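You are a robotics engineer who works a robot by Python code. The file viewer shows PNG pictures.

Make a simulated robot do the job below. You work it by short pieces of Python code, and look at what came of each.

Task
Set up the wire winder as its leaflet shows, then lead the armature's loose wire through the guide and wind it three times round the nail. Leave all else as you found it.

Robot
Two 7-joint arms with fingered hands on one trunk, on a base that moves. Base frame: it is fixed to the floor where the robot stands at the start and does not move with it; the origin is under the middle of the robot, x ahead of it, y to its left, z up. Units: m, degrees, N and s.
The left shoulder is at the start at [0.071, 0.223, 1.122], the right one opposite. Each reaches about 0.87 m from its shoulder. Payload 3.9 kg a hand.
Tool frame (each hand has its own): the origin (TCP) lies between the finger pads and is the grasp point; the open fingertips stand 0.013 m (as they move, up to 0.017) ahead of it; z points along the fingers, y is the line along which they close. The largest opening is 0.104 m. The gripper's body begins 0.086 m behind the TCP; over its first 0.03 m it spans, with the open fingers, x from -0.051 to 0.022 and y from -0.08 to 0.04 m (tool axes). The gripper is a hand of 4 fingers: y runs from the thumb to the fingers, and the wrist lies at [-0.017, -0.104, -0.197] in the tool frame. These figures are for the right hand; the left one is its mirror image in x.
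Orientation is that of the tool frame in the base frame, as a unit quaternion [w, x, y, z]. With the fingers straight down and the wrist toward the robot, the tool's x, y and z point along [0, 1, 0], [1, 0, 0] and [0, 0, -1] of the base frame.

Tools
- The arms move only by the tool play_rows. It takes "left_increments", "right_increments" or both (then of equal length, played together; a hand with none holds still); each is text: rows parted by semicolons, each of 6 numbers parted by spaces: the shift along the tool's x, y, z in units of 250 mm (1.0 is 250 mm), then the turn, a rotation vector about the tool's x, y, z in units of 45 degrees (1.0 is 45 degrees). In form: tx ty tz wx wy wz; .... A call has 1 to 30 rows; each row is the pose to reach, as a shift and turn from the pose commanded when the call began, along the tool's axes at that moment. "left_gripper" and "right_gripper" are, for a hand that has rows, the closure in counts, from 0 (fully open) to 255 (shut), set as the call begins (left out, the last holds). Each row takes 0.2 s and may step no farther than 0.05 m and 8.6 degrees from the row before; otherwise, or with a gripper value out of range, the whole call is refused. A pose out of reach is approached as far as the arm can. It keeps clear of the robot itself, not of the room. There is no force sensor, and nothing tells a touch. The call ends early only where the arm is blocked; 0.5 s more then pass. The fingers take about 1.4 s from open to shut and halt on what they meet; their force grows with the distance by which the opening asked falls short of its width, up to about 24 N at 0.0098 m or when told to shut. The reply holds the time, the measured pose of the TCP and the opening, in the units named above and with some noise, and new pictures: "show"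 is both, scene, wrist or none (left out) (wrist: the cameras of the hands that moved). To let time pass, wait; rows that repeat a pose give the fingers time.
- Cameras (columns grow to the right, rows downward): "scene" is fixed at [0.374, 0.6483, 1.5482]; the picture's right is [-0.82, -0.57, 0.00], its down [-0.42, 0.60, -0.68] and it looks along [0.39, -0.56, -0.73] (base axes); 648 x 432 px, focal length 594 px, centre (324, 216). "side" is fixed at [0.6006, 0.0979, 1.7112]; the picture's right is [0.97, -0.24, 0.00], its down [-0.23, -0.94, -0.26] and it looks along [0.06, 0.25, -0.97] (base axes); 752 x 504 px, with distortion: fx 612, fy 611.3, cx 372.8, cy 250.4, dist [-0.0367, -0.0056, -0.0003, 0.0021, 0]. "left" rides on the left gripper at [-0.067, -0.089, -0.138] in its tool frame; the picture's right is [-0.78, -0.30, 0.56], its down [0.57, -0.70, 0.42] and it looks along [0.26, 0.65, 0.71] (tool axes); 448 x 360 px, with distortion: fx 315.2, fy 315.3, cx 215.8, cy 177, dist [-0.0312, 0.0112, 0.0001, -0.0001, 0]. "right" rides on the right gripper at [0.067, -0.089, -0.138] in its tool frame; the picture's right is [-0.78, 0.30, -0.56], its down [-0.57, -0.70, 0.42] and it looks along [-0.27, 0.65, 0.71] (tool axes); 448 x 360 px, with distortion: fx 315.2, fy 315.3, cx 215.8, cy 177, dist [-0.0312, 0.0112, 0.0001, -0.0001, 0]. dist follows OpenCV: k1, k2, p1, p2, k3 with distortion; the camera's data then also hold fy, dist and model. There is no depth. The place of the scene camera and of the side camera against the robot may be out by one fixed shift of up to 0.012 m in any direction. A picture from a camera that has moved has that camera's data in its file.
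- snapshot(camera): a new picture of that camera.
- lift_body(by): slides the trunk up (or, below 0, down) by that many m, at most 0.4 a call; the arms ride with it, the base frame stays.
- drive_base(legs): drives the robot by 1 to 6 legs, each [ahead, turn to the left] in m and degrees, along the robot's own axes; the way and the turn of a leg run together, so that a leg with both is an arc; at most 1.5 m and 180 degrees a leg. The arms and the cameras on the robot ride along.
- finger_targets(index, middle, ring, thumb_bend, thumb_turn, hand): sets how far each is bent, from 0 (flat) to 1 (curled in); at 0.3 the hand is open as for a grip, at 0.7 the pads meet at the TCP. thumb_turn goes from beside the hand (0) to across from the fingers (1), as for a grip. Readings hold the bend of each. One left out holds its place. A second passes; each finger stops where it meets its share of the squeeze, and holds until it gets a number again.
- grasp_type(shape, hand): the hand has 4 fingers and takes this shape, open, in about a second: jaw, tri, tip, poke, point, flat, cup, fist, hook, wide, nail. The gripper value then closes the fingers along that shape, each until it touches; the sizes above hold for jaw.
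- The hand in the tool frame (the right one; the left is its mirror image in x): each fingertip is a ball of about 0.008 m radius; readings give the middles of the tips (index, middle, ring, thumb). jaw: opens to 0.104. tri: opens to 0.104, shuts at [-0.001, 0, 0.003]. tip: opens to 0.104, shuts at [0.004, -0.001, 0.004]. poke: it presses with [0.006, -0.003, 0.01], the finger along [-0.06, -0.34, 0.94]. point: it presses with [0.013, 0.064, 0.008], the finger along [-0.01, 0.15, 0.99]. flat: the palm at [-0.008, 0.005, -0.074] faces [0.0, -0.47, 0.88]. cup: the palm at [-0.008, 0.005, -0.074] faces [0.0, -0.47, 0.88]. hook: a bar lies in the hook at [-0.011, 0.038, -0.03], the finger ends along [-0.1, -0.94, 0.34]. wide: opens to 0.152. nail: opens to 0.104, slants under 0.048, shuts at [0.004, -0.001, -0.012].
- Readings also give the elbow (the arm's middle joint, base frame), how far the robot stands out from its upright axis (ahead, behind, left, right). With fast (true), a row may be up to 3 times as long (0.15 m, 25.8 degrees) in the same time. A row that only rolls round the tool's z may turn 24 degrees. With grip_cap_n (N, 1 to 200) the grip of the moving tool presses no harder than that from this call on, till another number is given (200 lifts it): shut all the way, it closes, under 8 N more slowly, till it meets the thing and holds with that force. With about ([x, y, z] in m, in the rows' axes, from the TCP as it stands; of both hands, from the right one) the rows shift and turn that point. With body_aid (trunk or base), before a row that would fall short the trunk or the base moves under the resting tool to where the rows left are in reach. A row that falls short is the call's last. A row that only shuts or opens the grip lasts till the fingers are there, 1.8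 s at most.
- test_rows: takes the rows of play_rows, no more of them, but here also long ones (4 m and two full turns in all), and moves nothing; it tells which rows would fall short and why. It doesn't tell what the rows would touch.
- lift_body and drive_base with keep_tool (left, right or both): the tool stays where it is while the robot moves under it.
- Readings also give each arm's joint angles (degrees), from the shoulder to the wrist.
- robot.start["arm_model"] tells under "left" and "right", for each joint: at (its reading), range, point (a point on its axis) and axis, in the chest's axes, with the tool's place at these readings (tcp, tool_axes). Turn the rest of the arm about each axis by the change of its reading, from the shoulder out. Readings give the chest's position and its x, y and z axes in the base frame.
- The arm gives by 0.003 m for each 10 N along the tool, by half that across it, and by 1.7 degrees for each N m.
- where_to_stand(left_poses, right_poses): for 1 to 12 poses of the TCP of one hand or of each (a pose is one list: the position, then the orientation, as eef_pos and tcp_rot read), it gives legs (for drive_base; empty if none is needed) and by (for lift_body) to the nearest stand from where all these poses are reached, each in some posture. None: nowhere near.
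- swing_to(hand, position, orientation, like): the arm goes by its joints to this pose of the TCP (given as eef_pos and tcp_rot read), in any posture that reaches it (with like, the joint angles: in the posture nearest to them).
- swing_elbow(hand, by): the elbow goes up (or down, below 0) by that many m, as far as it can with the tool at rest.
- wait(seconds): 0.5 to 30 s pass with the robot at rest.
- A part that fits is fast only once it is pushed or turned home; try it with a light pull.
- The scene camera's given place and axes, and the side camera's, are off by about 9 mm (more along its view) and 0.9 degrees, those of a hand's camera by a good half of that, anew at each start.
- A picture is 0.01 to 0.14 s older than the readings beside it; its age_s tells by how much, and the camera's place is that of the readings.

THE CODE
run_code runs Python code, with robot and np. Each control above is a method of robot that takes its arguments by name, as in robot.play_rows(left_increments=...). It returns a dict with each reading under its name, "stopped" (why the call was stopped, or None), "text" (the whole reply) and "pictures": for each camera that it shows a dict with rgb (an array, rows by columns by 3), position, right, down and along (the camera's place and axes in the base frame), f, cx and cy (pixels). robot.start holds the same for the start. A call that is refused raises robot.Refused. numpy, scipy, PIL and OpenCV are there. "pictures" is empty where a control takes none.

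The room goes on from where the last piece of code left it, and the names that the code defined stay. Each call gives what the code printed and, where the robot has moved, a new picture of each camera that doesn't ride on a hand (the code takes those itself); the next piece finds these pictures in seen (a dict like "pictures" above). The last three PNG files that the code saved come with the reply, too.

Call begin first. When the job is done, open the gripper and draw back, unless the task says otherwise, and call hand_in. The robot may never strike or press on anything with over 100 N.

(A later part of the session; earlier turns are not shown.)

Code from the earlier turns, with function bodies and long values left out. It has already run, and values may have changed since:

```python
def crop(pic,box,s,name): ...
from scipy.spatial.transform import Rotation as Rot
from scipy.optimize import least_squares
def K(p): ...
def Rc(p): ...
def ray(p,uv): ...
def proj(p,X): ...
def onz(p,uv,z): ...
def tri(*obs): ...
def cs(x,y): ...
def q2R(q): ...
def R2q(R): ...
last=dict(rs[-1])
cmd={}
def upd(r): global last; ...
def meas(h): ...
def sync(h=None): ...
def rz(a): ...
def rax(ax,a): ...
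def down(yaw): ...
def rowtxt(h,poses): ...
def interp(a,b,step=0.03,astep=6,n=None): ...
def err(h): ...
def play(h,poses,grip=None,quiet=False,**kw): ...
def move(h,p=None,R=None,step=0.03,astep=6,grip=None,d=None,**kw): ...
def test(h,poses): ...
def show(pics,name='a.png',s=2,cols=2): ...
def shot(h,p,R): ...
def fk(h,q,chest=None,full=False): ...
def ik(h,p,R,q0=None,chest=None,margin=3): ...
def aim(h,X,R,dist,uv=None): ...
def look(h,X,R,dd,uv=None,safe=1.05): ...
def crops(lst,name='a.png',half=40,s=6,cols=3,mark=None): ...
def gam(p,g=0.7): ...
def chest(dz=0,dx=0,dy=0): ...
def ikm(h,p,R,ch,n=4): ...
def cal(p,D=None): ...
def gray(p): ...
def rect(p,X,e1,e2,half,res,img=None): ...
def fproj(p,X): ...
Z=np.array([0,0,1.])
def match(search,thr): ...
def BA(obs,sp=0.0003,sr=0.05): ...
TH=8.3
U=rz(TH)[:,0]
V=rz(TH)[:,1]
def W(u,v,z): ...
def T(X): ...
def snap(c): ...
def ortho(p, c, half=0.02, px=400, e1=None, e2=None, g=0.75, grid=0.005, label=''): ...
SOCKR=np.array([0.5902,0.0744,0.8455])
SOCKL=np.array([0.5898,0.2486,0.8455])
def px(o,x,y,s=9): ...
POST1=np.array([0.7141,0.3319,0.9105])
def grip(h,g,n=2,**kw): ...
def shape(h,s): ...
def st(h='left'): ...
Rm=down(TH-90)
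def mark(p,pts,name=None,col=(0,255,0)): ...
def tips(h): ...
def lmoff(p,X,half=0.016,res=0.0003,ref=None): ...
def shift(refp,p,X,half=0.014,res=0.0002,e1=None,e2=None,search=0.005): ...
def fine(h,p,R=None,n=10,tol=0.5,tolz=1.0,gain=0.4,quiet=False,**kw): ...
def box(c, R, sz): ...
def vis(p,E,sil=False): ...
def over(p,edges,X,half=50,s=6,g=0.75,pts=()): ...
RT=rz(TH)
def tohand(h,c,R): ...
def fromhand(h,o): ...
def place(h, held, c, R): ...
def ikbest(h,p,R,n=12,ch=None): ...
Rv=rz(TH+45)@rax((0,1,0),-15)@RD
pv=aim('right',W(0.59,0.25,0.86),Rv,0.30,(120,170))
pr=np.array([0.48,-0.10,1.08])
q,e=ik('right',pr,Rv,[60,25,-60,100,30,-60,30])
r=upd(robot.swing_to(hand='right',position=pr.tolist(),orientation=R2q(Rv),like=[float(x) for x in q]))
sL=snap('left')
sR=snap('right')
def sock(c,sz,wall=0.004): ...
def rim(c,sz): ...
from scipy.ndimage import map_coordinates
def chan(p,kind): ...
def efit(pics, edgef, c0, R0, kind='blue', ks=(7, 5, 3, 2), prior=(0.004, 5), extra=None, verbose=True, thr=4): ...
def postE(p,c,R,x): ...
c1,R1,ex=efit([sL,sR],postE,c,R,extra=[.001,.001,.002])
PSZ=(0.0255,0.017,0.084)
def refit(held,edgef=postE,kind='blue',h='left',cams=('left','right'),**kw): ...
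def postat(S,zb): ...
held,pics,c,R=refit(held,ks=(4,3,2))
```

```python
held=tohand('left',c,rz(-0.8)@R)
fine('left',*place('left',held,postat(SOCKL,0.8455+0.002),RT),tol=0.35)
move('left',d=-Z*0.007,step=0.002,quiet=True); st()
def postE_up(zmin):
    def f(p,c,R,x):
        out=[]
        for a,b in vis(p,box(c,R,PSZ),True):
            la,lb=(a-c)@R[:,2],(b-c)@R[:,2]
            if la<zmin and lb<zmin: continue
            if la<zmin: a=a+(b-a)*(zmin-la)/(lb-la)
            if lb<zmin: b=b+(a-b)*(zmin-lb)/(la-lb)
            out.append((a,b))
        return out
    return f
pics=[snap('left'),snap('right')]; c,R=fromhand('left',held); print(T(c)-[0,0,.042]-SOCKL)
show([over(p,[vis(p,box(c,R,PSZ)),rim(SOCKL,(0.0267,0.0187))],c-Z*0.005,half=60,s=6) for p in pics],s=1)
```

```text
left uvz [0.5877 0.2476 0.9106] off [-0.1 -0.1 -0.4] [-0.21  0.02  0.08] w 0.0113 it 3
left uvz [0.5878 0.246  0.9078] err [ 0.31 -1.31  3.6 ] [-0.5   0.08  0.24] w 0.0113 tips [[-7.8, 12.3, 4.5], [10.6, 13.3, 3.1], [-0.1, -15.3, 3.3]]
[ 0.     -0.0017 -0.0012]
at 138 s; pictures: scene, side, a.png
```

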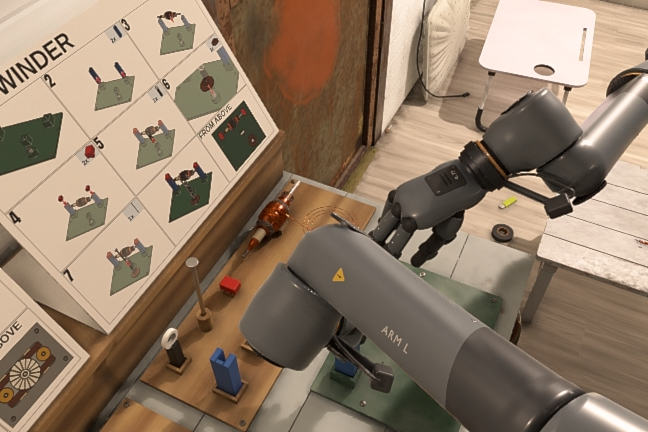

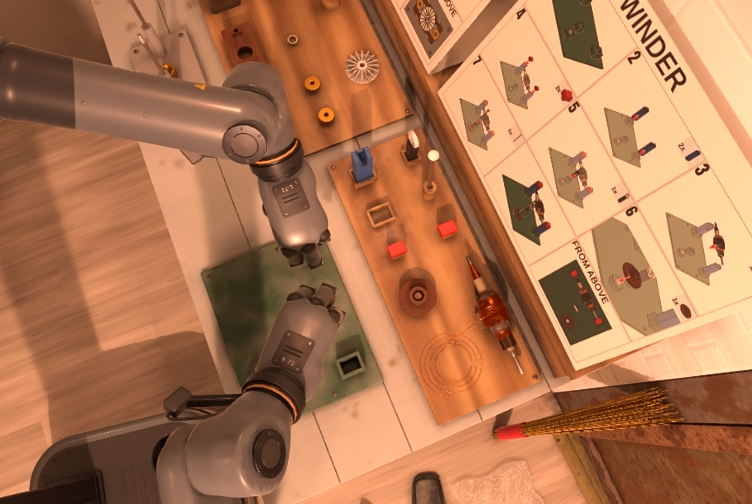

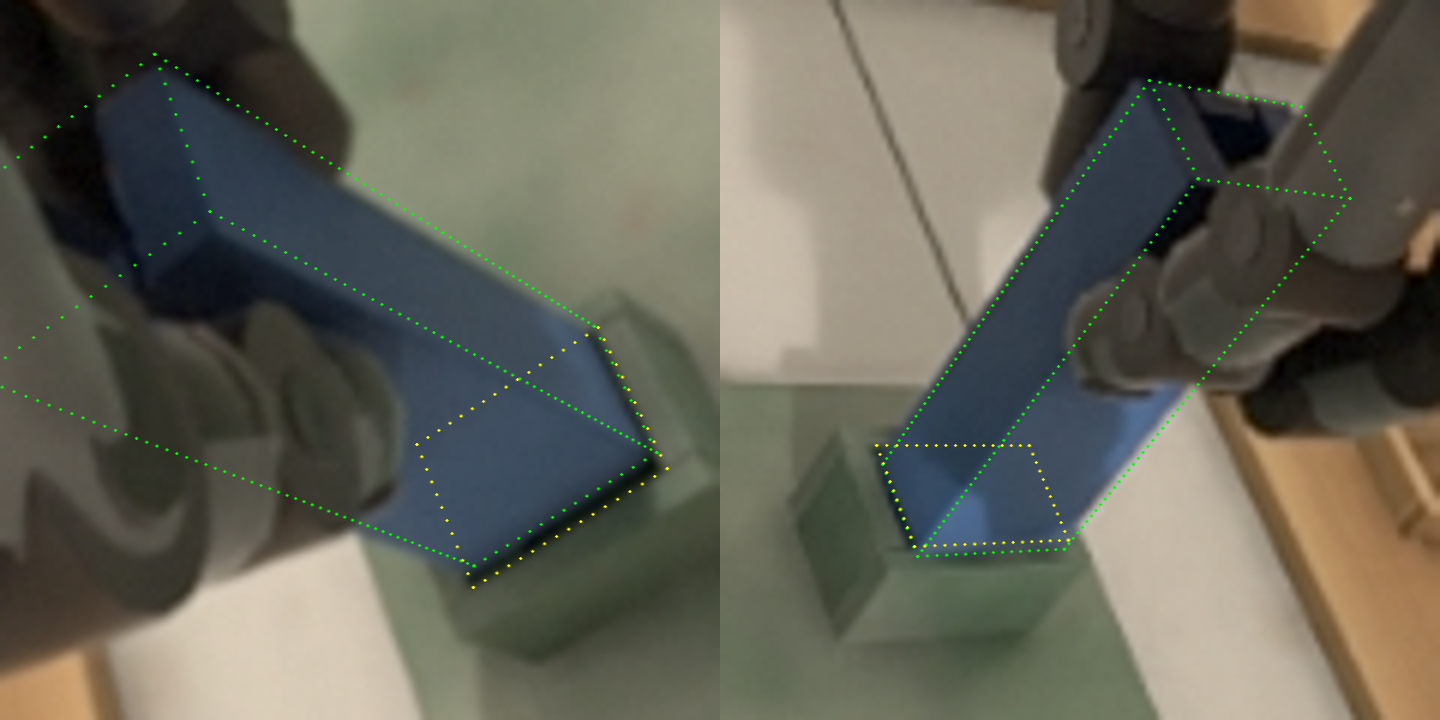

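```python
def descend(h,ptgt,R,zend,dz=0.001,tol=0.5,block=2.2,maxit=40,gain=0.5):
    # keep measured xy on ptgt while stepping commanded z down to zend
    log=[]
    for i in range(maxit):
        pm,Rm_=meas(h); e=pm-ptgt; e[2]=0; ez=(pm[2]-cmd[h][0][2])*1000
        log.append('%.1f(%.1f,%.1f|%.1f)'%((pm[2]-zend)*1000,*(T(e)[:2]*1000),ez))
        if ez>block: print('blocked',' '.join(log)); return False
        if cmd[h][0][2]<=zend+1e-5: print('done',' '.join(log)); return True
        p=cmd[h][0]-gain*e
        off=p-ptgt; off[2]=0; m=np.linalg.norm(off)
        if m>0.002: p=p-off*(1-0.002/m)
        if np.linalg.norm(e)*1000<tol: p[2]=max(zend,p[2]-dz)
        play(h,[(p,R)],quiet=True)
    print('maxit',' '.join(log)); return None
pt,Rt=place('left',held,postat(SOCKL,0.8455),RT)
move('left',pt+Z*0.0025,Rt,step=0.002,quiet=True); st()
held,pics,c,R=refit(held,ks=(4,3,2),prior=(0.002,1)); print('foot',T(c-R[:,2]*0.042)-SOCKL)
pt,Rt=place('left',held,postat(SOCKL,0.8455),RT)
descend('left',pt,Rt,pt[2]-0.005); st()
```

```text
left uvz [0.5885 0.2475 0.9134] err [ 0.7  -0.09  1.92] [-0.21  0.02  0.08] w 0.0113 tips [[-7.8, 12.3, 4.5], [10.6, 13.3, 3.1], [-0.9, -15.4, 2.8]]
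fit n 204 med px 0.22 out 0.02 d [ 0.2  0.7 -1.2] tilt uvz [-0.8 -1.2  1.7] extra []
foot [ 0.0018 -0.0001  0.0032]
blocked 8.2(0.4,0.8|1.9) 7.7(0.5,-0.7|1.4) 8.0(0.1,-0.2|1.7) 5.1(-0.4,0.3|-0.2) 5.0(-0.4,-0.5|0.7) 5.0(-0.4,-0.5|0.7) 5.0(-0.4,-0.6|0.7) 4.3(0.7,1.5|0.0) 5.3(-0.3,0.9|1.0) 4.0(-0.5,0.8|-0.3) 4.1(-0.5,0.8|-0.2) 4.5(-0.3,-0.2|0.2) 3.6(0.7,-1.1|0.3) 3.7(0.7,-1.1|0.4) 2.0(-0.2,0.4|-1.3) 1.6(0.0,0.7|-0.7) 1.5(-0.0,0.6|-0.8) 2.4(-0.5,-0.5|0.1) 2.5(-0.5,-0.5|0.2) 4.0(-0.3,-0.1|1.7) 3.8(-0.1,0.1|2.5)
left uvz [0.588  0.2469 0.909 ] err [-0.51 -0.49  2.52] [-0.33  0.09  0.3 ] w 0.0113 tips [[-7.8, 12.3, 4.5], [10.9, 13.0, 4.3], [-0.7, -15.3, 2.9]]
at 148 s; pictures: scene, side
```

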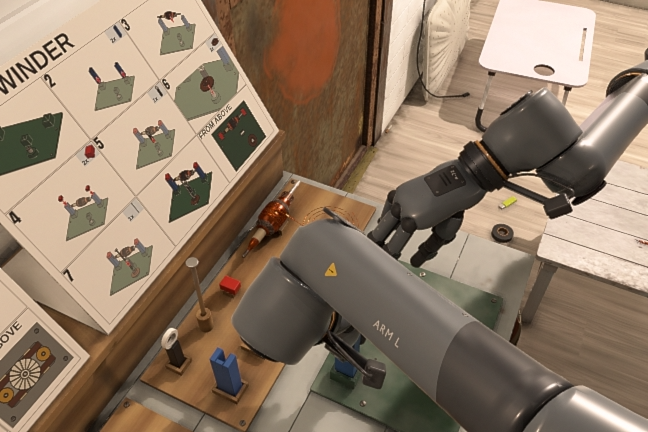

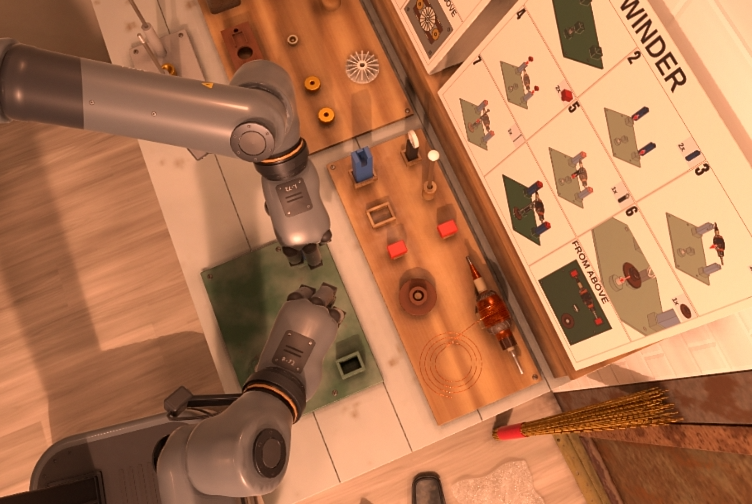

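```python
pics=[snap('left'),snap('right')]; c,R=fromhand('left',held); print(T(c)-[0,0,.042]-SOCKL)
show([over(p,[rim(SOCKL,(0.0267,0.0187))],W(*SOCKL)+Z*.005,half=35,s=8) for p in pics],s=1)
```

```text
[-0.0001 -0.     -0.0012]
at 148 s; pictures: a.png
```

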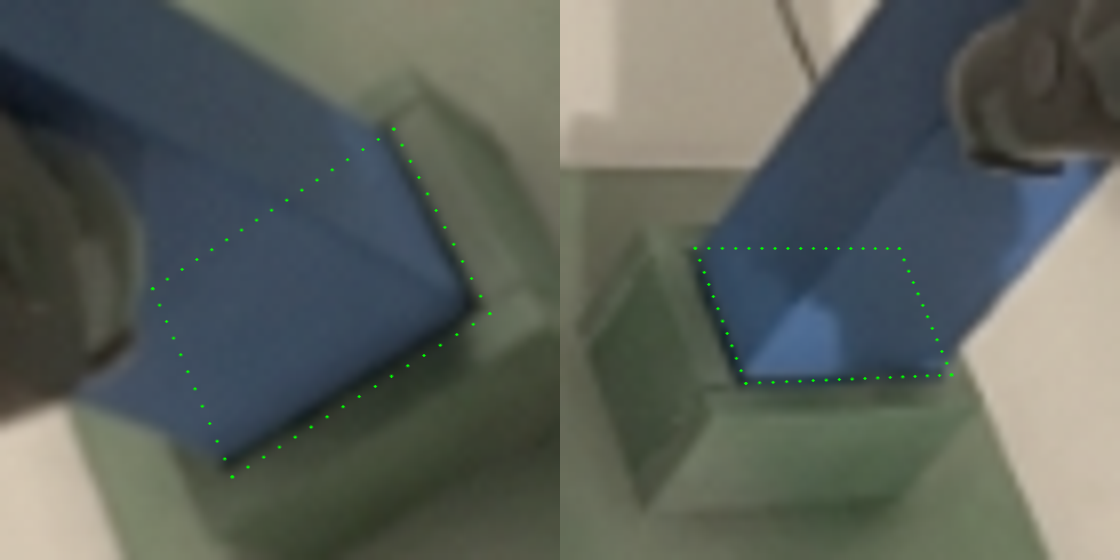

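```python
ok=descend('left',pt,Rt,pt[2]-0.019,dz=0.002,tol=1.2,block=4); st()
pics=[snap('left'),snap('right')]; c,R=fromhand('left',held); print(T(c)-[0,0,.042]-SOCKL)
show([over(p,[vis(p,box(c,R,PSZ)),rim(SOCKL,(0.0267,0.0187))],c-Z*0.0,half=60,s=5) for p in pics],s=1)
```

```text
done 17.8(-0.1,0.1|2.5) 13.8(-0.1,-0.4|0.5) 11.7(0.4,1.0|0.4) 9.4(1.3,-0.5|0.1) 9.0(1.1,-0.7|-0.3) 9.5(-0.1,1.0|0.2) 7.0(-1.0,-1.0|-0.3) 7.3(-1.0,-0.7|0.0) 5.7(0.6,0.8|0.4) 2.9(0.5,0.7|-0.4) 1.4(-2.1,0.9|0.1) 1.2(1.2,0.1|-0.1) 1.3(1.2,0.1|0.0) 1.6(0.7,0.1|0.3) 0.2(-0.5,-0.9|0.2)
left uvz [0.5875 0.2459 0.8914] err [ 0.36 -0.62  0.19] [-0.22  0.08  0.29] w 0.0113 tips [[-7.8, 12.3, 4.5], [10.9, 13.0, 4.3], [-0.7, -15.3, 2.9]]
[-0.0006 -0.001  -0.0188]
at 155 s; pictures: scene, side, a.png
```

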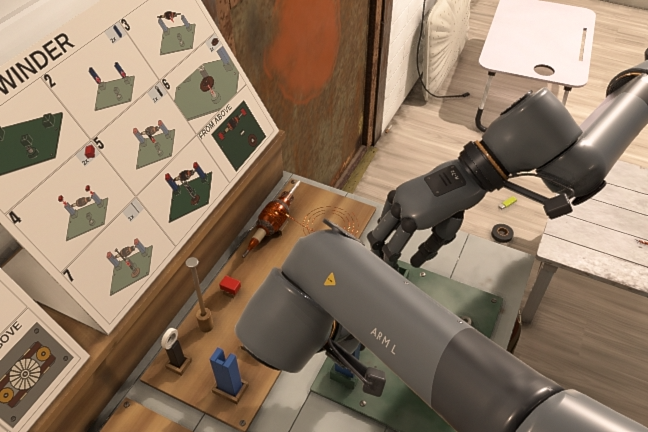

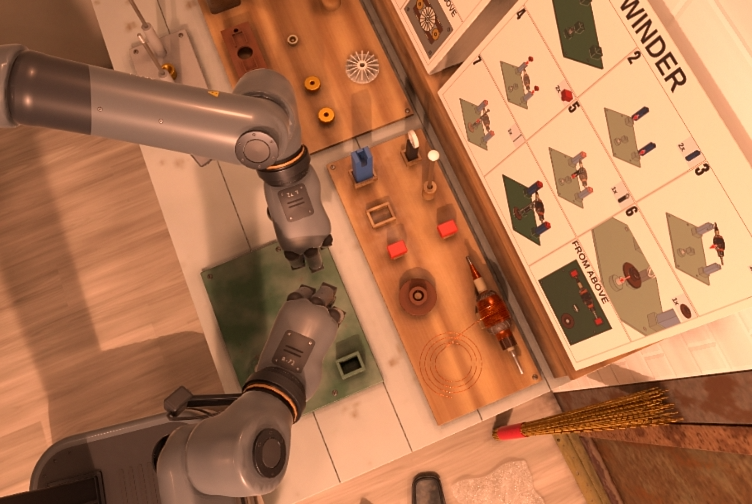

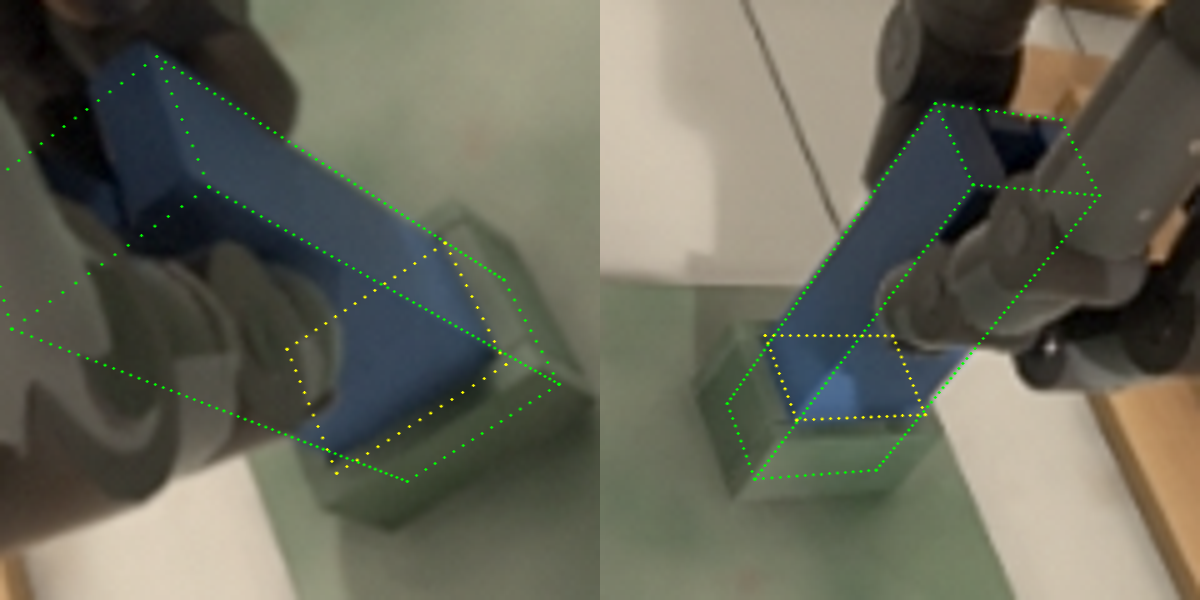

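```python
def push(h,lag=6,maxd=0.016,dz=0.0015,dirn=-Z):
    z0=meas(h)[0].copy(); log=[]
    for i in range(int(maxd/dz)):
        move(h,d=dirn*dz,quiet=True); e=-(err(h)[0]@dirn); log.append('%.1f|%.1f'%((meas(h)[0]-z0)@dirn*1000,e))
        if e>lag: break
    print('moved|lag',' '.join(log))
push('left',lag=5.5); st(); pa=snap('right'); zp=meas('left')[0][2]
move('left',np.r_[cmd['left'][0][:2],zp],step=0.002,quiet=True); st()
push('left',lag=2.5,maxd=0.0045,dirn=Z); pb=snap('right'); st()
c,R=fromhand('left',held); print(T(c)-[0,0,.042]-SOCKL)
show([over(p,[vis(p,box(c,R,PSZ))],c,half=60,s=5) for p in (pa,pb)],s=1)
```

```text
moved|lag 1.2|0.5 3.5|-0.3 3.8|0.9 4.0|2.2 4.2|3.5 4.3|4.9 5.0|5.7
left uvz [0.588  0.2482 0.8864] err [0.8  1.74 5.69] [-0.23 -0.03  0.3 ] w 0.0113 tips [[-7.8, 12.3, 4.5], [11.1, 12.8, 3.1], [-0.1, -14.8, 3.1]]
left uvz [0.5879 0.2482 0.8869] err [0.7  1.75 0.5 ] [-0.22  0.08  0.18] w 0.0112 tips [[-7.8, 12.3, 4.5], [11.1, 12.8, 3.1], [-0.1, -14.8, 3.1]]
moved|lag 1.4|-0.4 1.1|1.4
left uvz [0.5872 0.2462 0.888 ] err [ 0.   -0.27 -1.4 ] [-0.21  0.2   0.18] w 0.0108 tips [[-7.8, 12.3, 4.5], [11.3, 13.1, 3.8], [-0.1, -14.8, 3.1]]
[-0.001  -0.0007 -0.0222]
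at 160 s; pictures: scene, side, a.png
```

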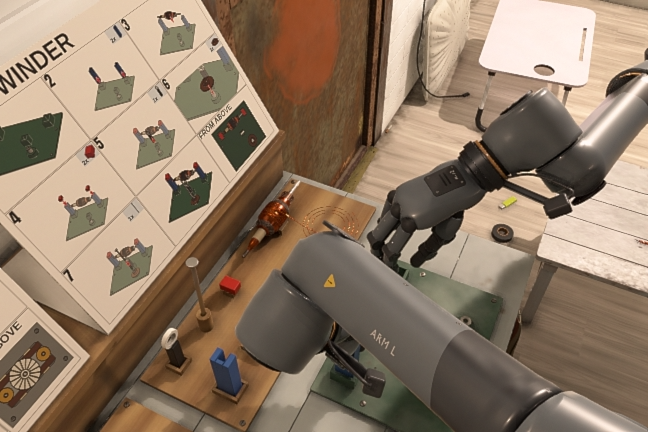

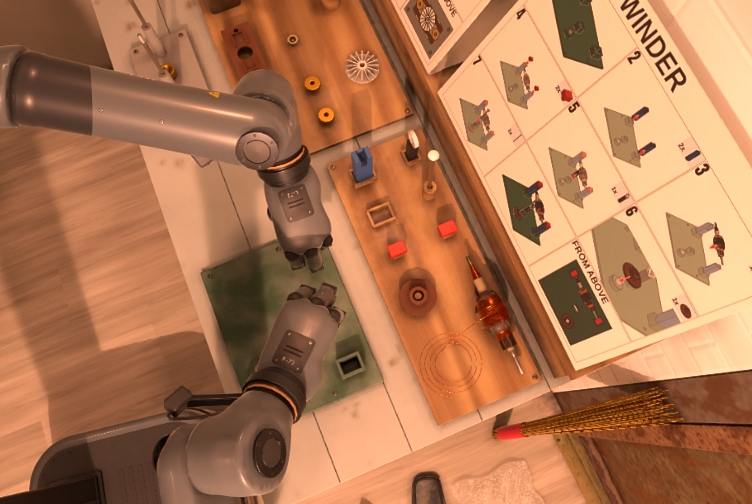

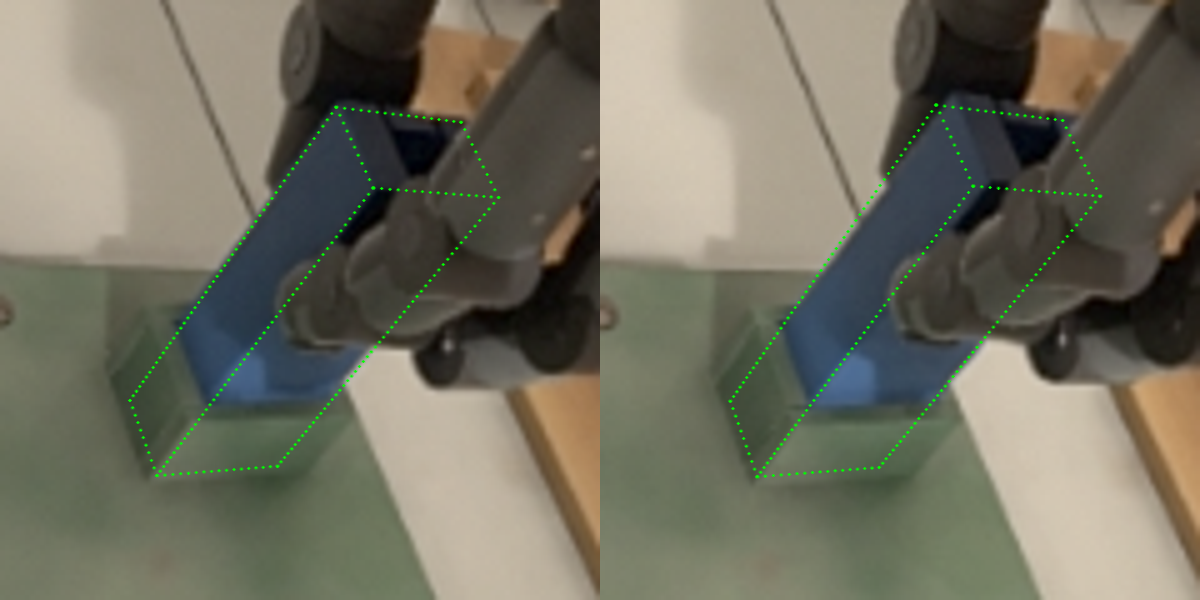

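```python
def posttop(pics,S,ztop=0.909,**kw):
    c,R,_=efit(pics,postE_up(-0.012),W(S[0],S[1],ztop-0.042),RT,ks=(5,3,2),**kw); print('top',T(c+R[:,2]*0.042)); return c,R
posttop([pa],SOCKL);posttop([pb],SOCKL)
push('left',lag=3,maxd=0.0046,dirn=Z); pc=snap('right'); st(); posttop([pc],SOCKL)
show([over(p,[vis(p,box(W(SOCKL[0],SOCKL[1],0.907-0.042),RT,PSZ))],c,half=60,s=4) for p in (pa,pb,pc)],s=1,cols=3)
```

```text
fit n 31 med px 0.07 out 0.0 d [-0.6  0.1 -0. ] tilt uvz [ 0.   0.1 -0.5] extra []
top [0.5893 0.2486 0.909 ]
fit n 37 med px 0.09 out 0.0 d [-0.1 -0.9  1. ] tilt uvz [ 0.6  0.3 -0.6] extra []
top [0.5898 0.2472 0.91  ]
moved|lag 2.7|0.2 3.7|0.7 4.6|1.3
left uvz [0.5872 0.2464 0.8926] err [ 0.03 -0.07 -1.3 ] [-0.21  0.2   0.18] w 0.0108 tips [[-7.8, 12.3, 4.5], [11.3, 13.1, 3.8], [-0.1, -14.8, 3.1]]
fit n 38 med px 0.19 out 0.0 d [ 0.8 -0.4  2.4] tilt uvz [ 0.   1.3 -1.9] extra []
top [0.5916 0.2481 0.9114]
at 162 s; pictures: scene, side, a.png
```

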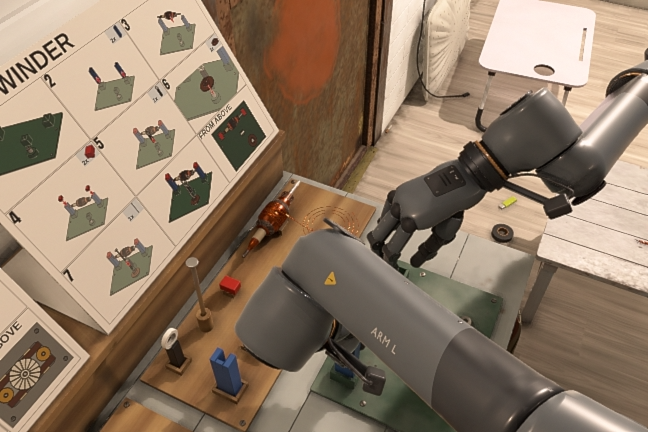

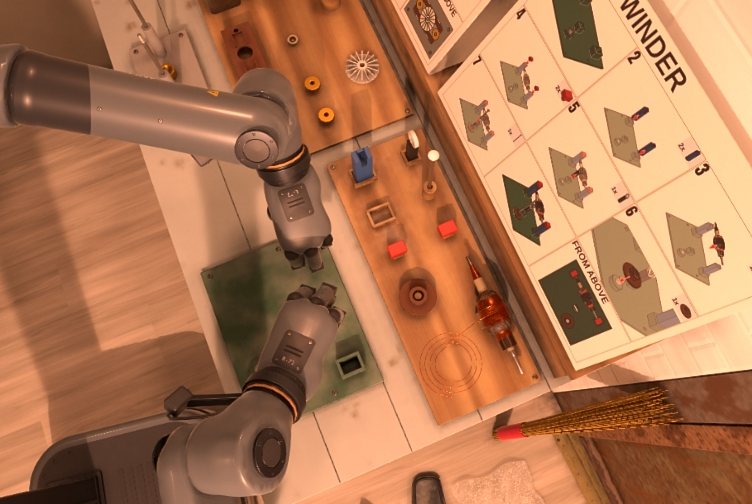

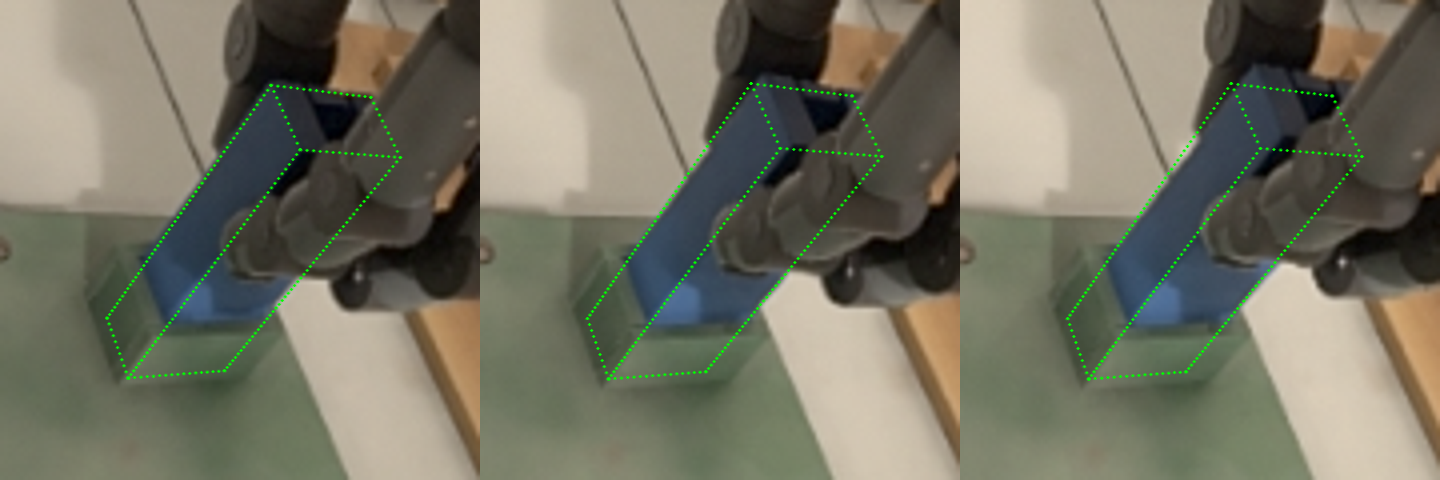

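```python
move('left',d=-Z*0.005,step=0.002,quiet=True)
push('left',lag=9,maxd=0.016); st(); pa=snap('right'); zp=meas('left')[0][2]
move('left',np.r_[cmd['left'][0][:2],zp],step=0.002,quiet=True); st()
push('left',lag=3,maxd=0.0076,dirn=Z); pb=snap('right'); st()
show([over(p,[vis(p,box(W(SOCKL[0],SOCKL[1],0.907-0.042),RT,PSZ))],c,half=60,s=4) for p in (pa,pb)],s=1,cols=3)
```

```text
!! stopped None err [ 0.6428 -1.3622  8.6   ] [-0.0973 -0.2868  0.0667]
t: 165.4
left_eef_pos: [0.5461, 0.3273, 0.887]
left_tcp_rot: [0.005, 0.998, 0.058, -0.002]
left_grip_width: 0.0113
left_shape: tri
left_bend: [0.67, 0.67, 1.0, 0.64, 1.0]
left_fingertips: [[-0.0086, 0.012, 0.0043], [0.0109, 0.0116, 0.0028], [0.0295, -0.004, -0.0647], [-0.001, -0.0164, 0.0029]]
left_joint angles: [68.4, 83.1, -79.2, 89.8, 135.9, -61.6, -77.7]
left_elbow: [0.2244, 0.4745, 1.2067]
ri
moved|lag 1.6|1.2 3.0|1.3 3.2|2.6 3.4|3.9 2.9|5.9 3.1|7.2 3.2|-0.0 4.3|0.4 4.8|1.4 4.5|3.2
left uvz [0.5867 0.2454 0.8857] err [-0.96  0.34  3.2 ] [-0.13 -0.22  0.12] w 0.011 tips [[-7.8, 12.2, 4.3], [10.9, 11.6, 2.8], [0.1, -16.4, 3.1]]
left uvz [0.5867 0.2454 0.8858] err [-0.96  0.34  0.1 ] [-0.12 -0.1   0.12] w 0.0109 tips [[-7.8, 12.2, 4.3], [10.9, 11.6, 2.8], [0.1, -16.4, 3.1]]
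moved|lag 0.1|1.3 0.3|2.6 0.4|4.0
left uvz [0.5866 0.2456 0.8862] err [-1.03  0.55 -4.  ] [-0.22  0.13  0.11] w 0.0101 tips [[-7.8, 12.2, 4.3], [10.9, 11.6, 2.8], [0.1, -16.4, 3.1]]
at 169 s; pictures: scene, side, a.png
```

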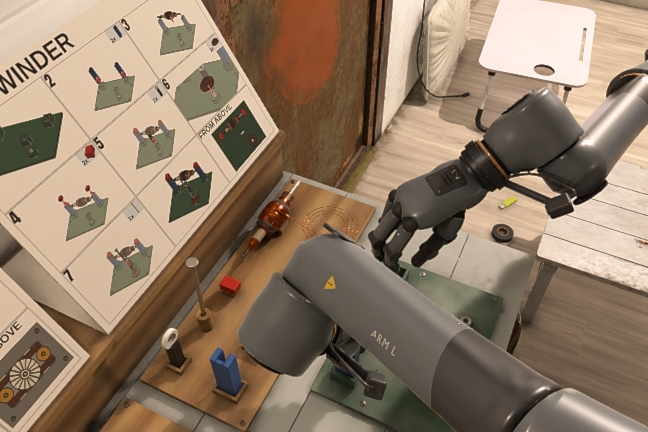

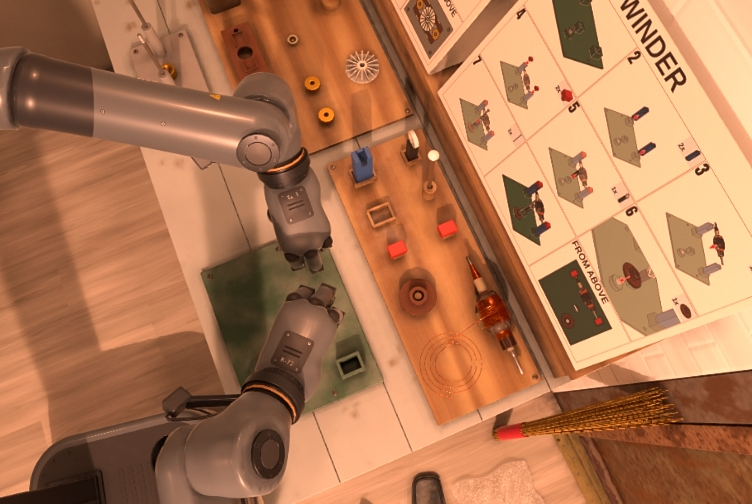

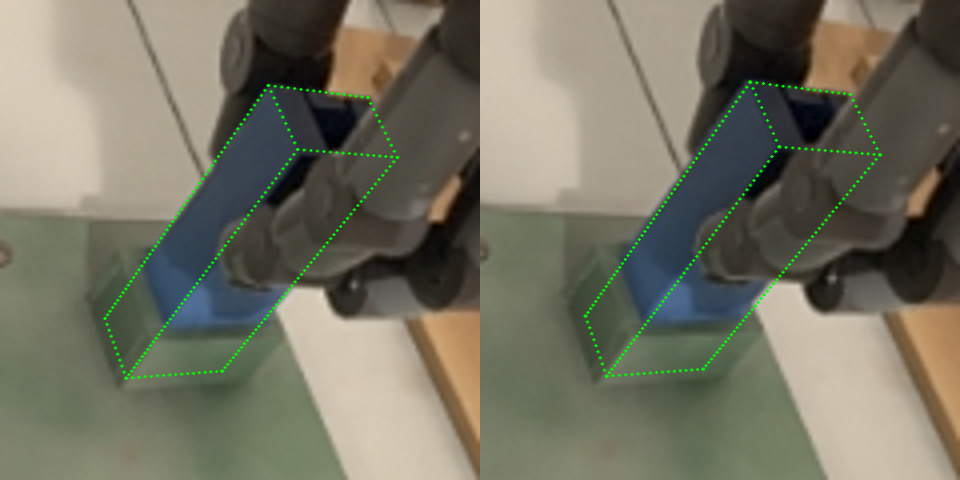

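```python
cmd['left']=(cmd['left'][0]-np.array([0.6428,-1.3622,8.6])/1000,Rot.from_rotvec(-np.radians([-0.0973,-0.2868,0.0667])).as_matrix()@cmd['left'][1])
def play(h,poses,grip=None,quiet=False,**kw):
    for i in range(0,len(poses),30):
        ch=poses[i:i+30]; a={h+'_increments':rowtxt(h,ch)}
        if grip is not None and i==0: a[h+'_gripper']=int(grip)
        r=upd(robot.play_rows(**a,**kw)); cmd[h]=(np.array(ch[-1][0],float),ch[-1][1])
        e,ea=err(h); msg=[l for l in r['text'].split('\n') if 'out of reach' in l or 'blocked' in l or 'short' in l]
        if r['stopped'] or msg:
            print('!! stopped',r['stopped'],msg,'err',e,ea); sync(h); r['stopped']=r['stopped'] or 'short'; return r
        if np.linalg.norm(e)>14: print('!! large lag',e)
    if not quiet: print(h,'uvz',T(meas(h)[0]),'err mm',np.round(T(e),1),'deg',np.round(T(ea),1),'w',last[h+'_grip_width'])
    return r
st()
push('left',lag=3.5,maxd=0.0125,dirn=Z); pb=snap('right'); st()
show([over(p,[vis(p,box(W(SOCKL[0],SOCKL[1],0.907-0.042),RT,PSZ))],c,half=60,s=4) for p in (pa,pb)],s=1,cols=3)
```

```text
left uvz [0.5866 0.2456 0.8862] err [-0.59 -0.89  4.6 ] [-0.36 -0.14  0.18] w 0.0101 tips [[-7.8, 12.2, 4.3], [10.9, 11.6, 2.8], [0.1, -16.4, 3.1]]
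moved|lag -0.6|-2.5 -0.4|-1.2 -0.2|0.1 1.3|0.1 3.3|-0.4 4.9|-0.5 5.7|0.2 8.4|-1.0
left uvz [0.588  0.2465 0.8946] err [0.85 0.01 1.  ] [-0.34  0.09  0.18] w 0.0095 tips [[-7.6, 13.7, 3.8], [10.9, 11.5, 3.6], [0.1, -16.4, 3.1]]
at 172 s; pictures: scene, side, a.png
```

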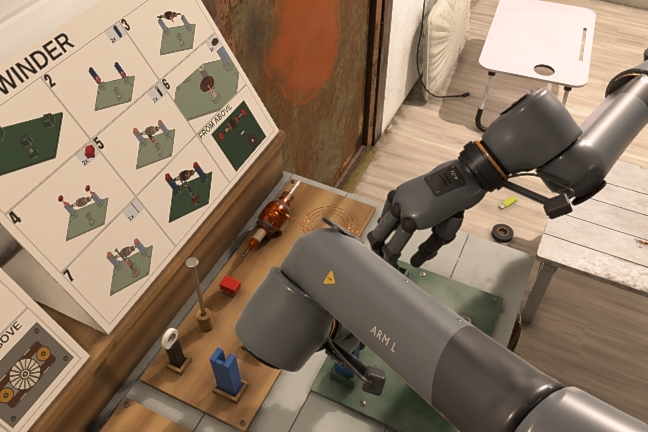

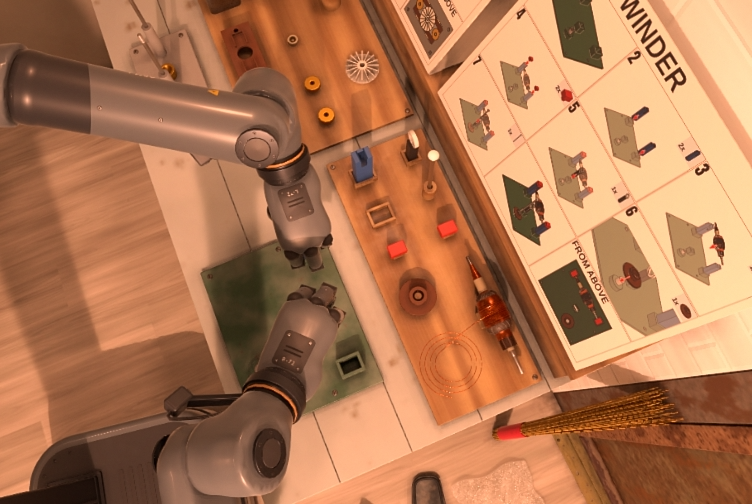

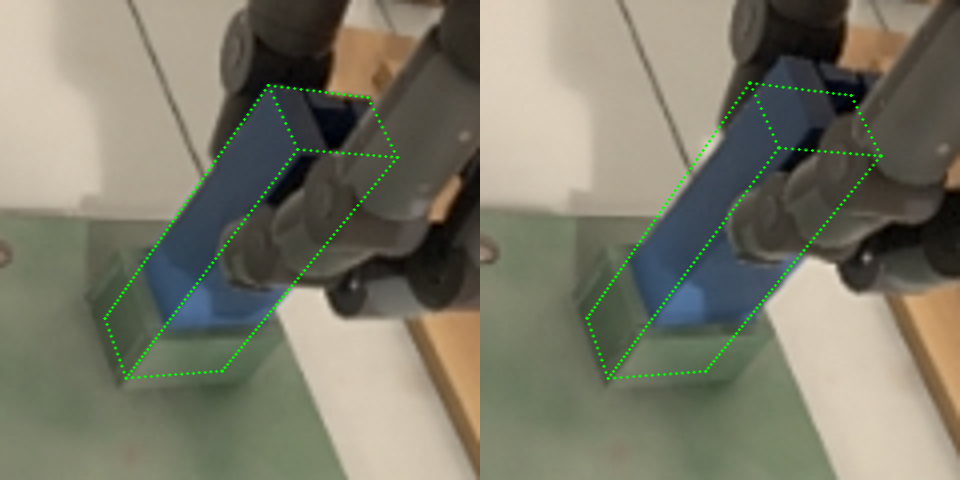

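```python
move('left',d=-Z*0.006,step=0.002,quiet=True); push('left',lag=3); move('left',d=Z*0.002,quiet=True)
grip('left',160); move('left',d=Z*0.03,step=0.008,quiet=True); move('left',d=Z*0.05)
pics=[snap('left'),snap('right')]; c,R=posttop(pics,SOCKL,0.907)
show([over(p,[vis(p,box(c,R,PSZ))],c,half=50,s=5) for p in pics],s=1)
move('right',d=Z*0.08,quiet=True); move('right',(0.45,-0.22,1.08))
Rp=down(TH+90)
print(ik('left',W(0.7156,0.3319,0.89),Rp,[60,70,-70,110,50,-90,100]))
```

```text
moved|lag 0.8|1.3 1.2|2.4 2.6|2.5 2.8|3.8
left uvz [0.5873 0.2458 0.9649] err mm [ 0.1 -0.7  1.3] deg [-0.3  0.1  0.2] w 0.0387
fit n 139 med px 0.16 out 0.06 d [ 1.  -0.2  1.3] tilt uvz [-0.5  0.2 -1.9] extra []
top [0.5909 0.2487 0.9083]
right uvz [ 0.4142 -0.2829  1.0804] err mm [ 0.7 -0.2  0.4] deg [ 0.2 -0.3 -0.1] w 0.0219
(array([ 64.3977,  54.3256, -69.5863,  67.1044,  54.7072, -99.3793, 123.8188]), np.float64(0.00029583194457542))
at 183 s; pictures: scene, side, a.png
```

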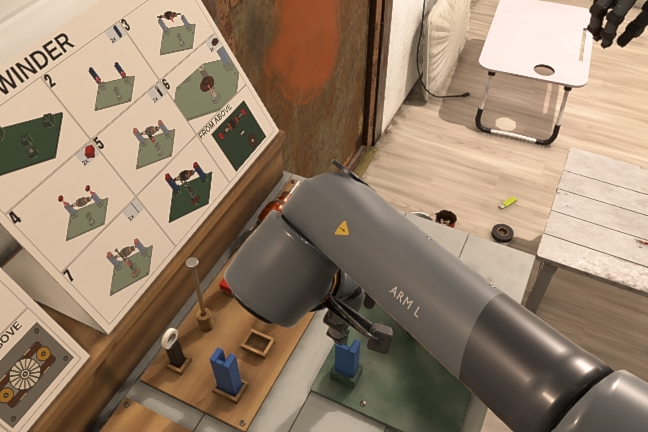

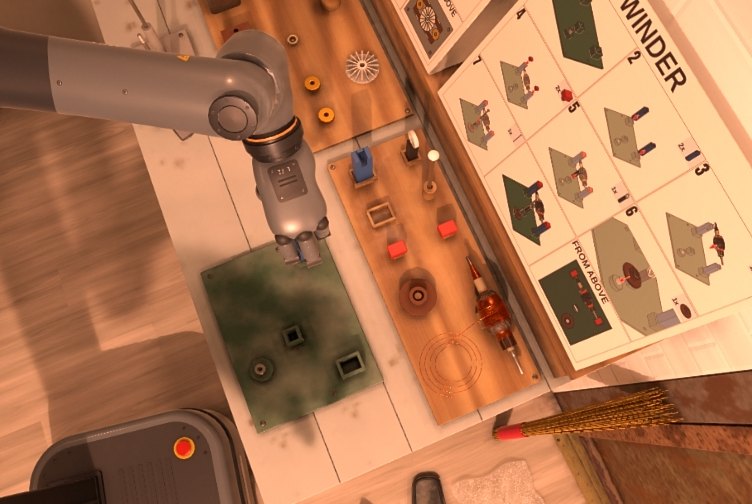

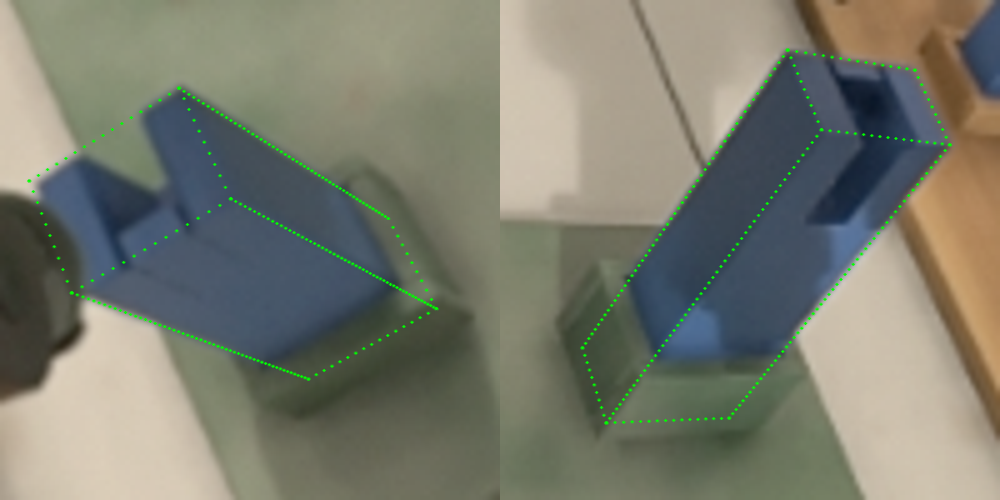

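```python
move('left',W(0.62,0.30,1.05),down(TH-30),quiet=True)
move('left',W(0.65,0.33,1.05),down(TH+40),quiet=True)
move('left',W(0.70,0.332,1.02),Rp); print(last['left_joint angles'])
fine('left',W(0.7156,0.3319,0.94),Rp,step=0.015,tol=1); print(last['left_joint angles'])
s=snap('left'); show([mark(s,tips('left')+[W(*POST1)])],s=1.5)
```

```text
left uvz [0.7012 0.3305 1.0191] err mm [ 1.2 -1.5 -0.9] deg [-0.2  0.1 -0. ] w 0.0388
[85.6, 65.9, -85.6, 77.6, 72.3, -104.0, 124.2]
left uvz [0.7155 0.3319 0.9394] off [-0.1 -0.  -0.6] [-0.13 -0.22 -0.15] w 0.0388 it 6
[79.6, 60.6, -88.4, 72.0, 69.8, -96.1, 126.6]
at 195 s; pictures: scene, side, a.png
```

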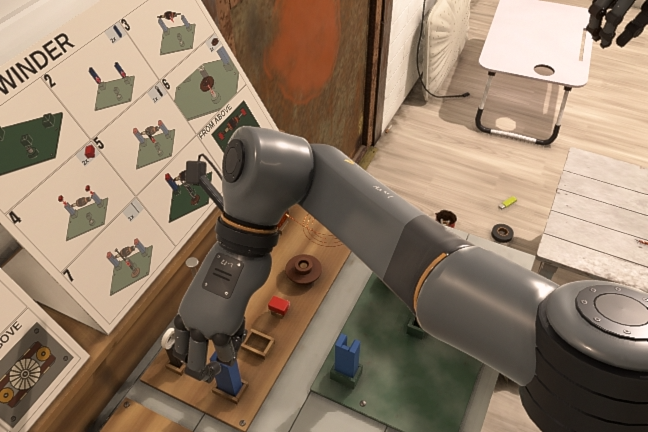

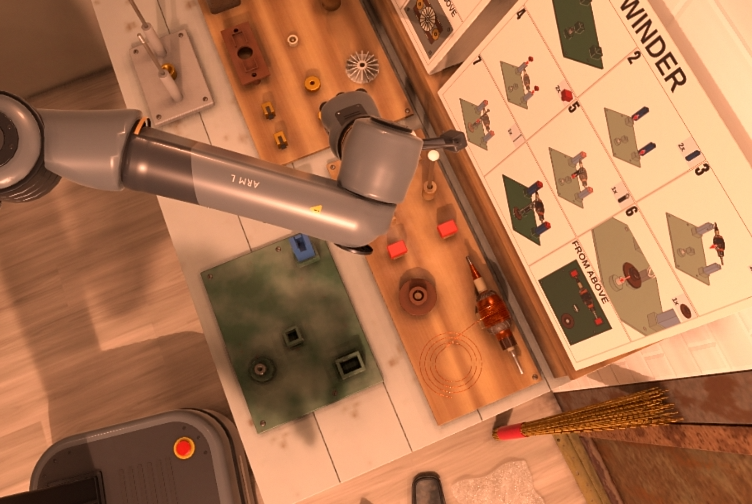

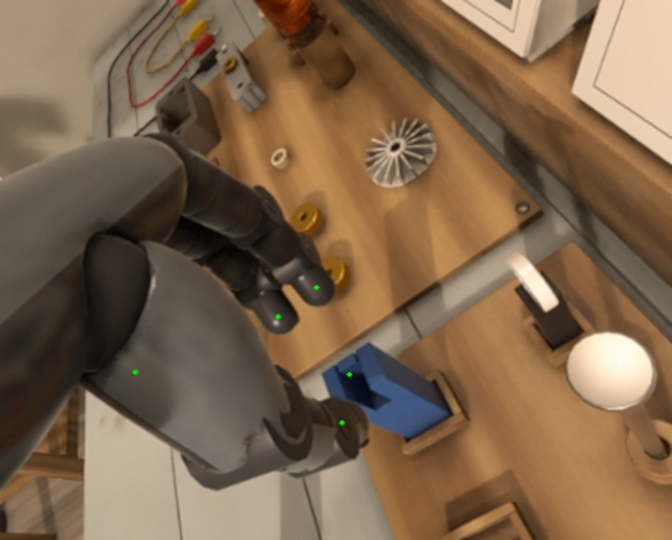

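```python
fine('left',W(0.7160,0.3332,0.881),Rp,step=0.008,tol=0.7)
grip('left',255,grip_cap_n=6); st()
grip('left',255,grip_cap_n=200); st()
held=tohand('left',W(0.7141,0.3319,0.9105-0.042),RT)
move('left',d=Z*0.016,step=0.004,quiet=True); move('left',d=Z*0.06,step=0.015); st()
held,pics,c,R=refit(held,cams=('left','scene'))
show([over(p,[vis(p,box(c,R,PSZ))],c,half=h,s=s) for p,h,s in zip(pics,(66,44),(4,6))],s=1)
```

```text
left uvz [0.7157 0.3341 0.8806] off [-0.3  0.9 -0.4] [-0.22  0.13  0.3 ] w 0.0388 it 9
left uvz [0.7155 0.3336 0.8808] err [-0.11 -0.41 -0.32] [-0.35 -0.04  0.  ] w 0.013 tips [[-8.4, 14.5, 4.3], [11.0, 13.0, 3.1], [-0.7, -16.9, 2.8]]
left uvz [0.7155 0.3336 0.8808] err [-0.11 -0.41 -0.32] [-0.35 -0.04  0.  ] w 0.0107 tips [[-7.7, 12.5, 4.4], [11.0, 13.0, 3.1], [0.4, -14.6, 2.1]]
left uvz [0.7165 0.3338 0.9573] err mm [ 0.9 -0.3  0.2] deg [-0.3  0.1  0. ] w 0.0107
left uvz [0.7165 0.3338 0.9573] err [ 0.93 -0.26  0.18] [-0.34  0.07  0.  ] w 0.0107 tips [[-7.7, 12.5, 4.4], [11.0, 13.0, 3.1], [0.4, -14.6, 2.1]]
fit n 89 med px 0.06 out 0.0 d [ 0.1 -0.4  2. ] tilt uvz [-0.3  0.4  2.1] extra []
at 206 s; pictures: scene, side, a.png
```

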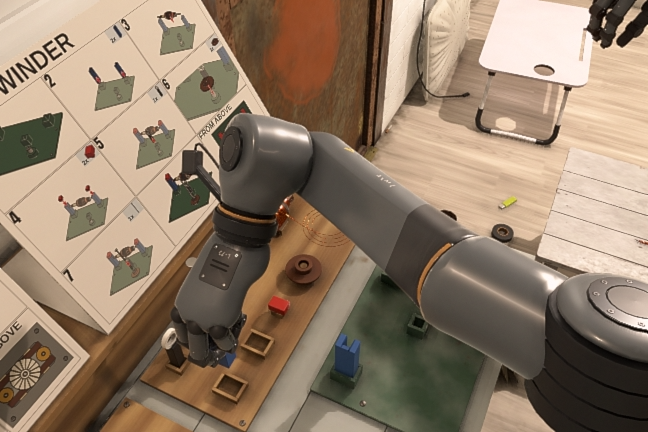

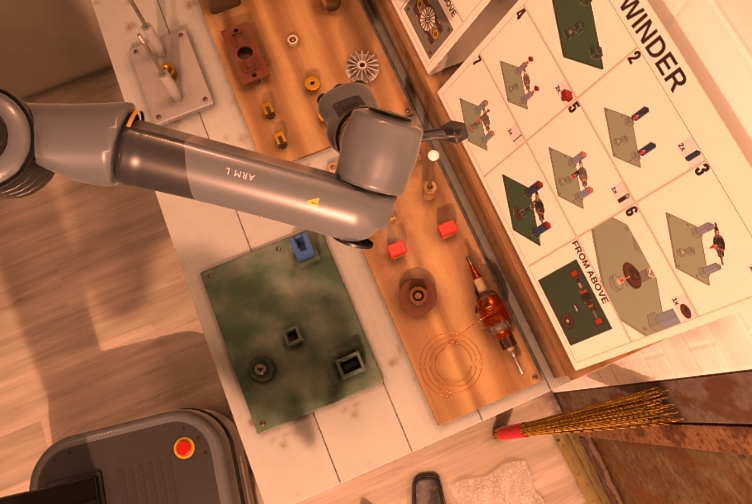

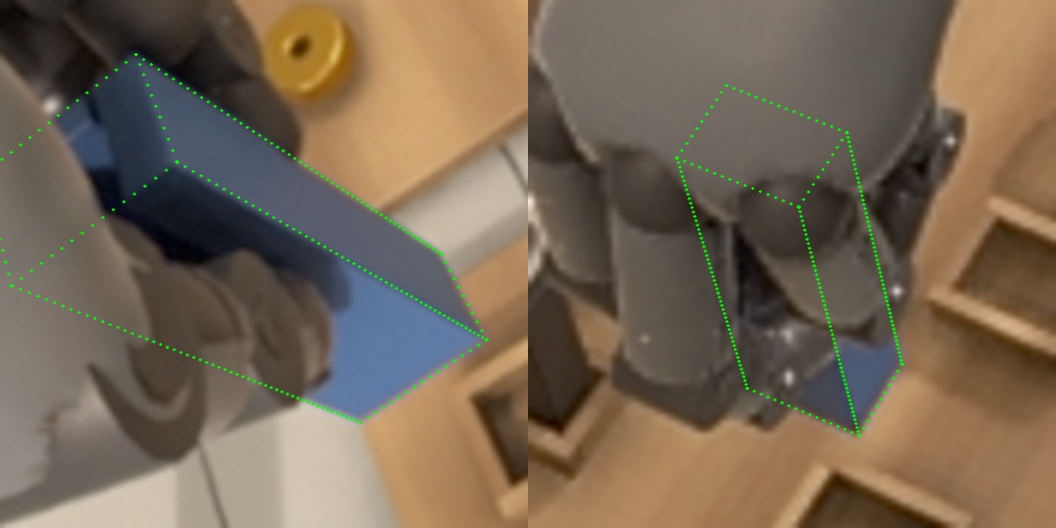

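```python
move('left',W(0.68,0.33,1.05),quiet=True)
move('left',W(0.62,0.30,1.05),down(TH+20),quiet=True)
move('left',W(0.60,0.22,1.05),down(TH-40),quiet=True)
move('left',W(0.59,0.10,1.03),Rm); print(last['left_joint angles'])
held=(held[0],held[1]@rz(180))
fine('left',*place('left',held,postat(SOCKR,0.8455+0.012),RT),step=0.015,tol=2,tolz=2); print(last['left_joint angles'])
pv2=pv-V*0.175-U*0.01
move('right',pv2+Z*0.05-V*0.03,Rv,quiet=True); move('right',pv2,Rv)
held,pics,c,R=refit(held); print('foot',T(c-R[:,2]*0.042)-SOCKR)
show([over(p,[vis(p,box(c,R,PSZ)),rim(SOCKR,(0.0267,0.0187))],c-Z*0.01,half=66,s=5) for p in pics],s=1)
```

```text
left uvz [0.5909 0.0998 1.0311] err mm [ 0.9 -0.2  1.1] deg [-0.1  0.4  0.2] w 0.0107
[84.1, 77.8, -73.4, 100.1, 128.8, -63.7, -47.1]
left uvz [0.5889 0.0729 0.9108] off [-0.1  0.5  1. ] [ 0.21 -0.03 -0.27] w 0.0107 it 2
[77.6, 69.8, -80.1, 98.5, 124.2, -53.0, -52.2]
right uvz [ 0.5534 -0.041   0.9519] err mm [-0.3 -0.8  2.4] deg [ 0.2 -0.1 -0.1] w 0.0219
fit n 146 med px 0.23 out 0.01 d [-0.4 -0.3 -1.3] tilt uvz [-0.8 -0.2  0.8] extra []
foot [-0.0004 -0.0003  0.0119]
at 222 s; pictures: scene, side, a.png
```

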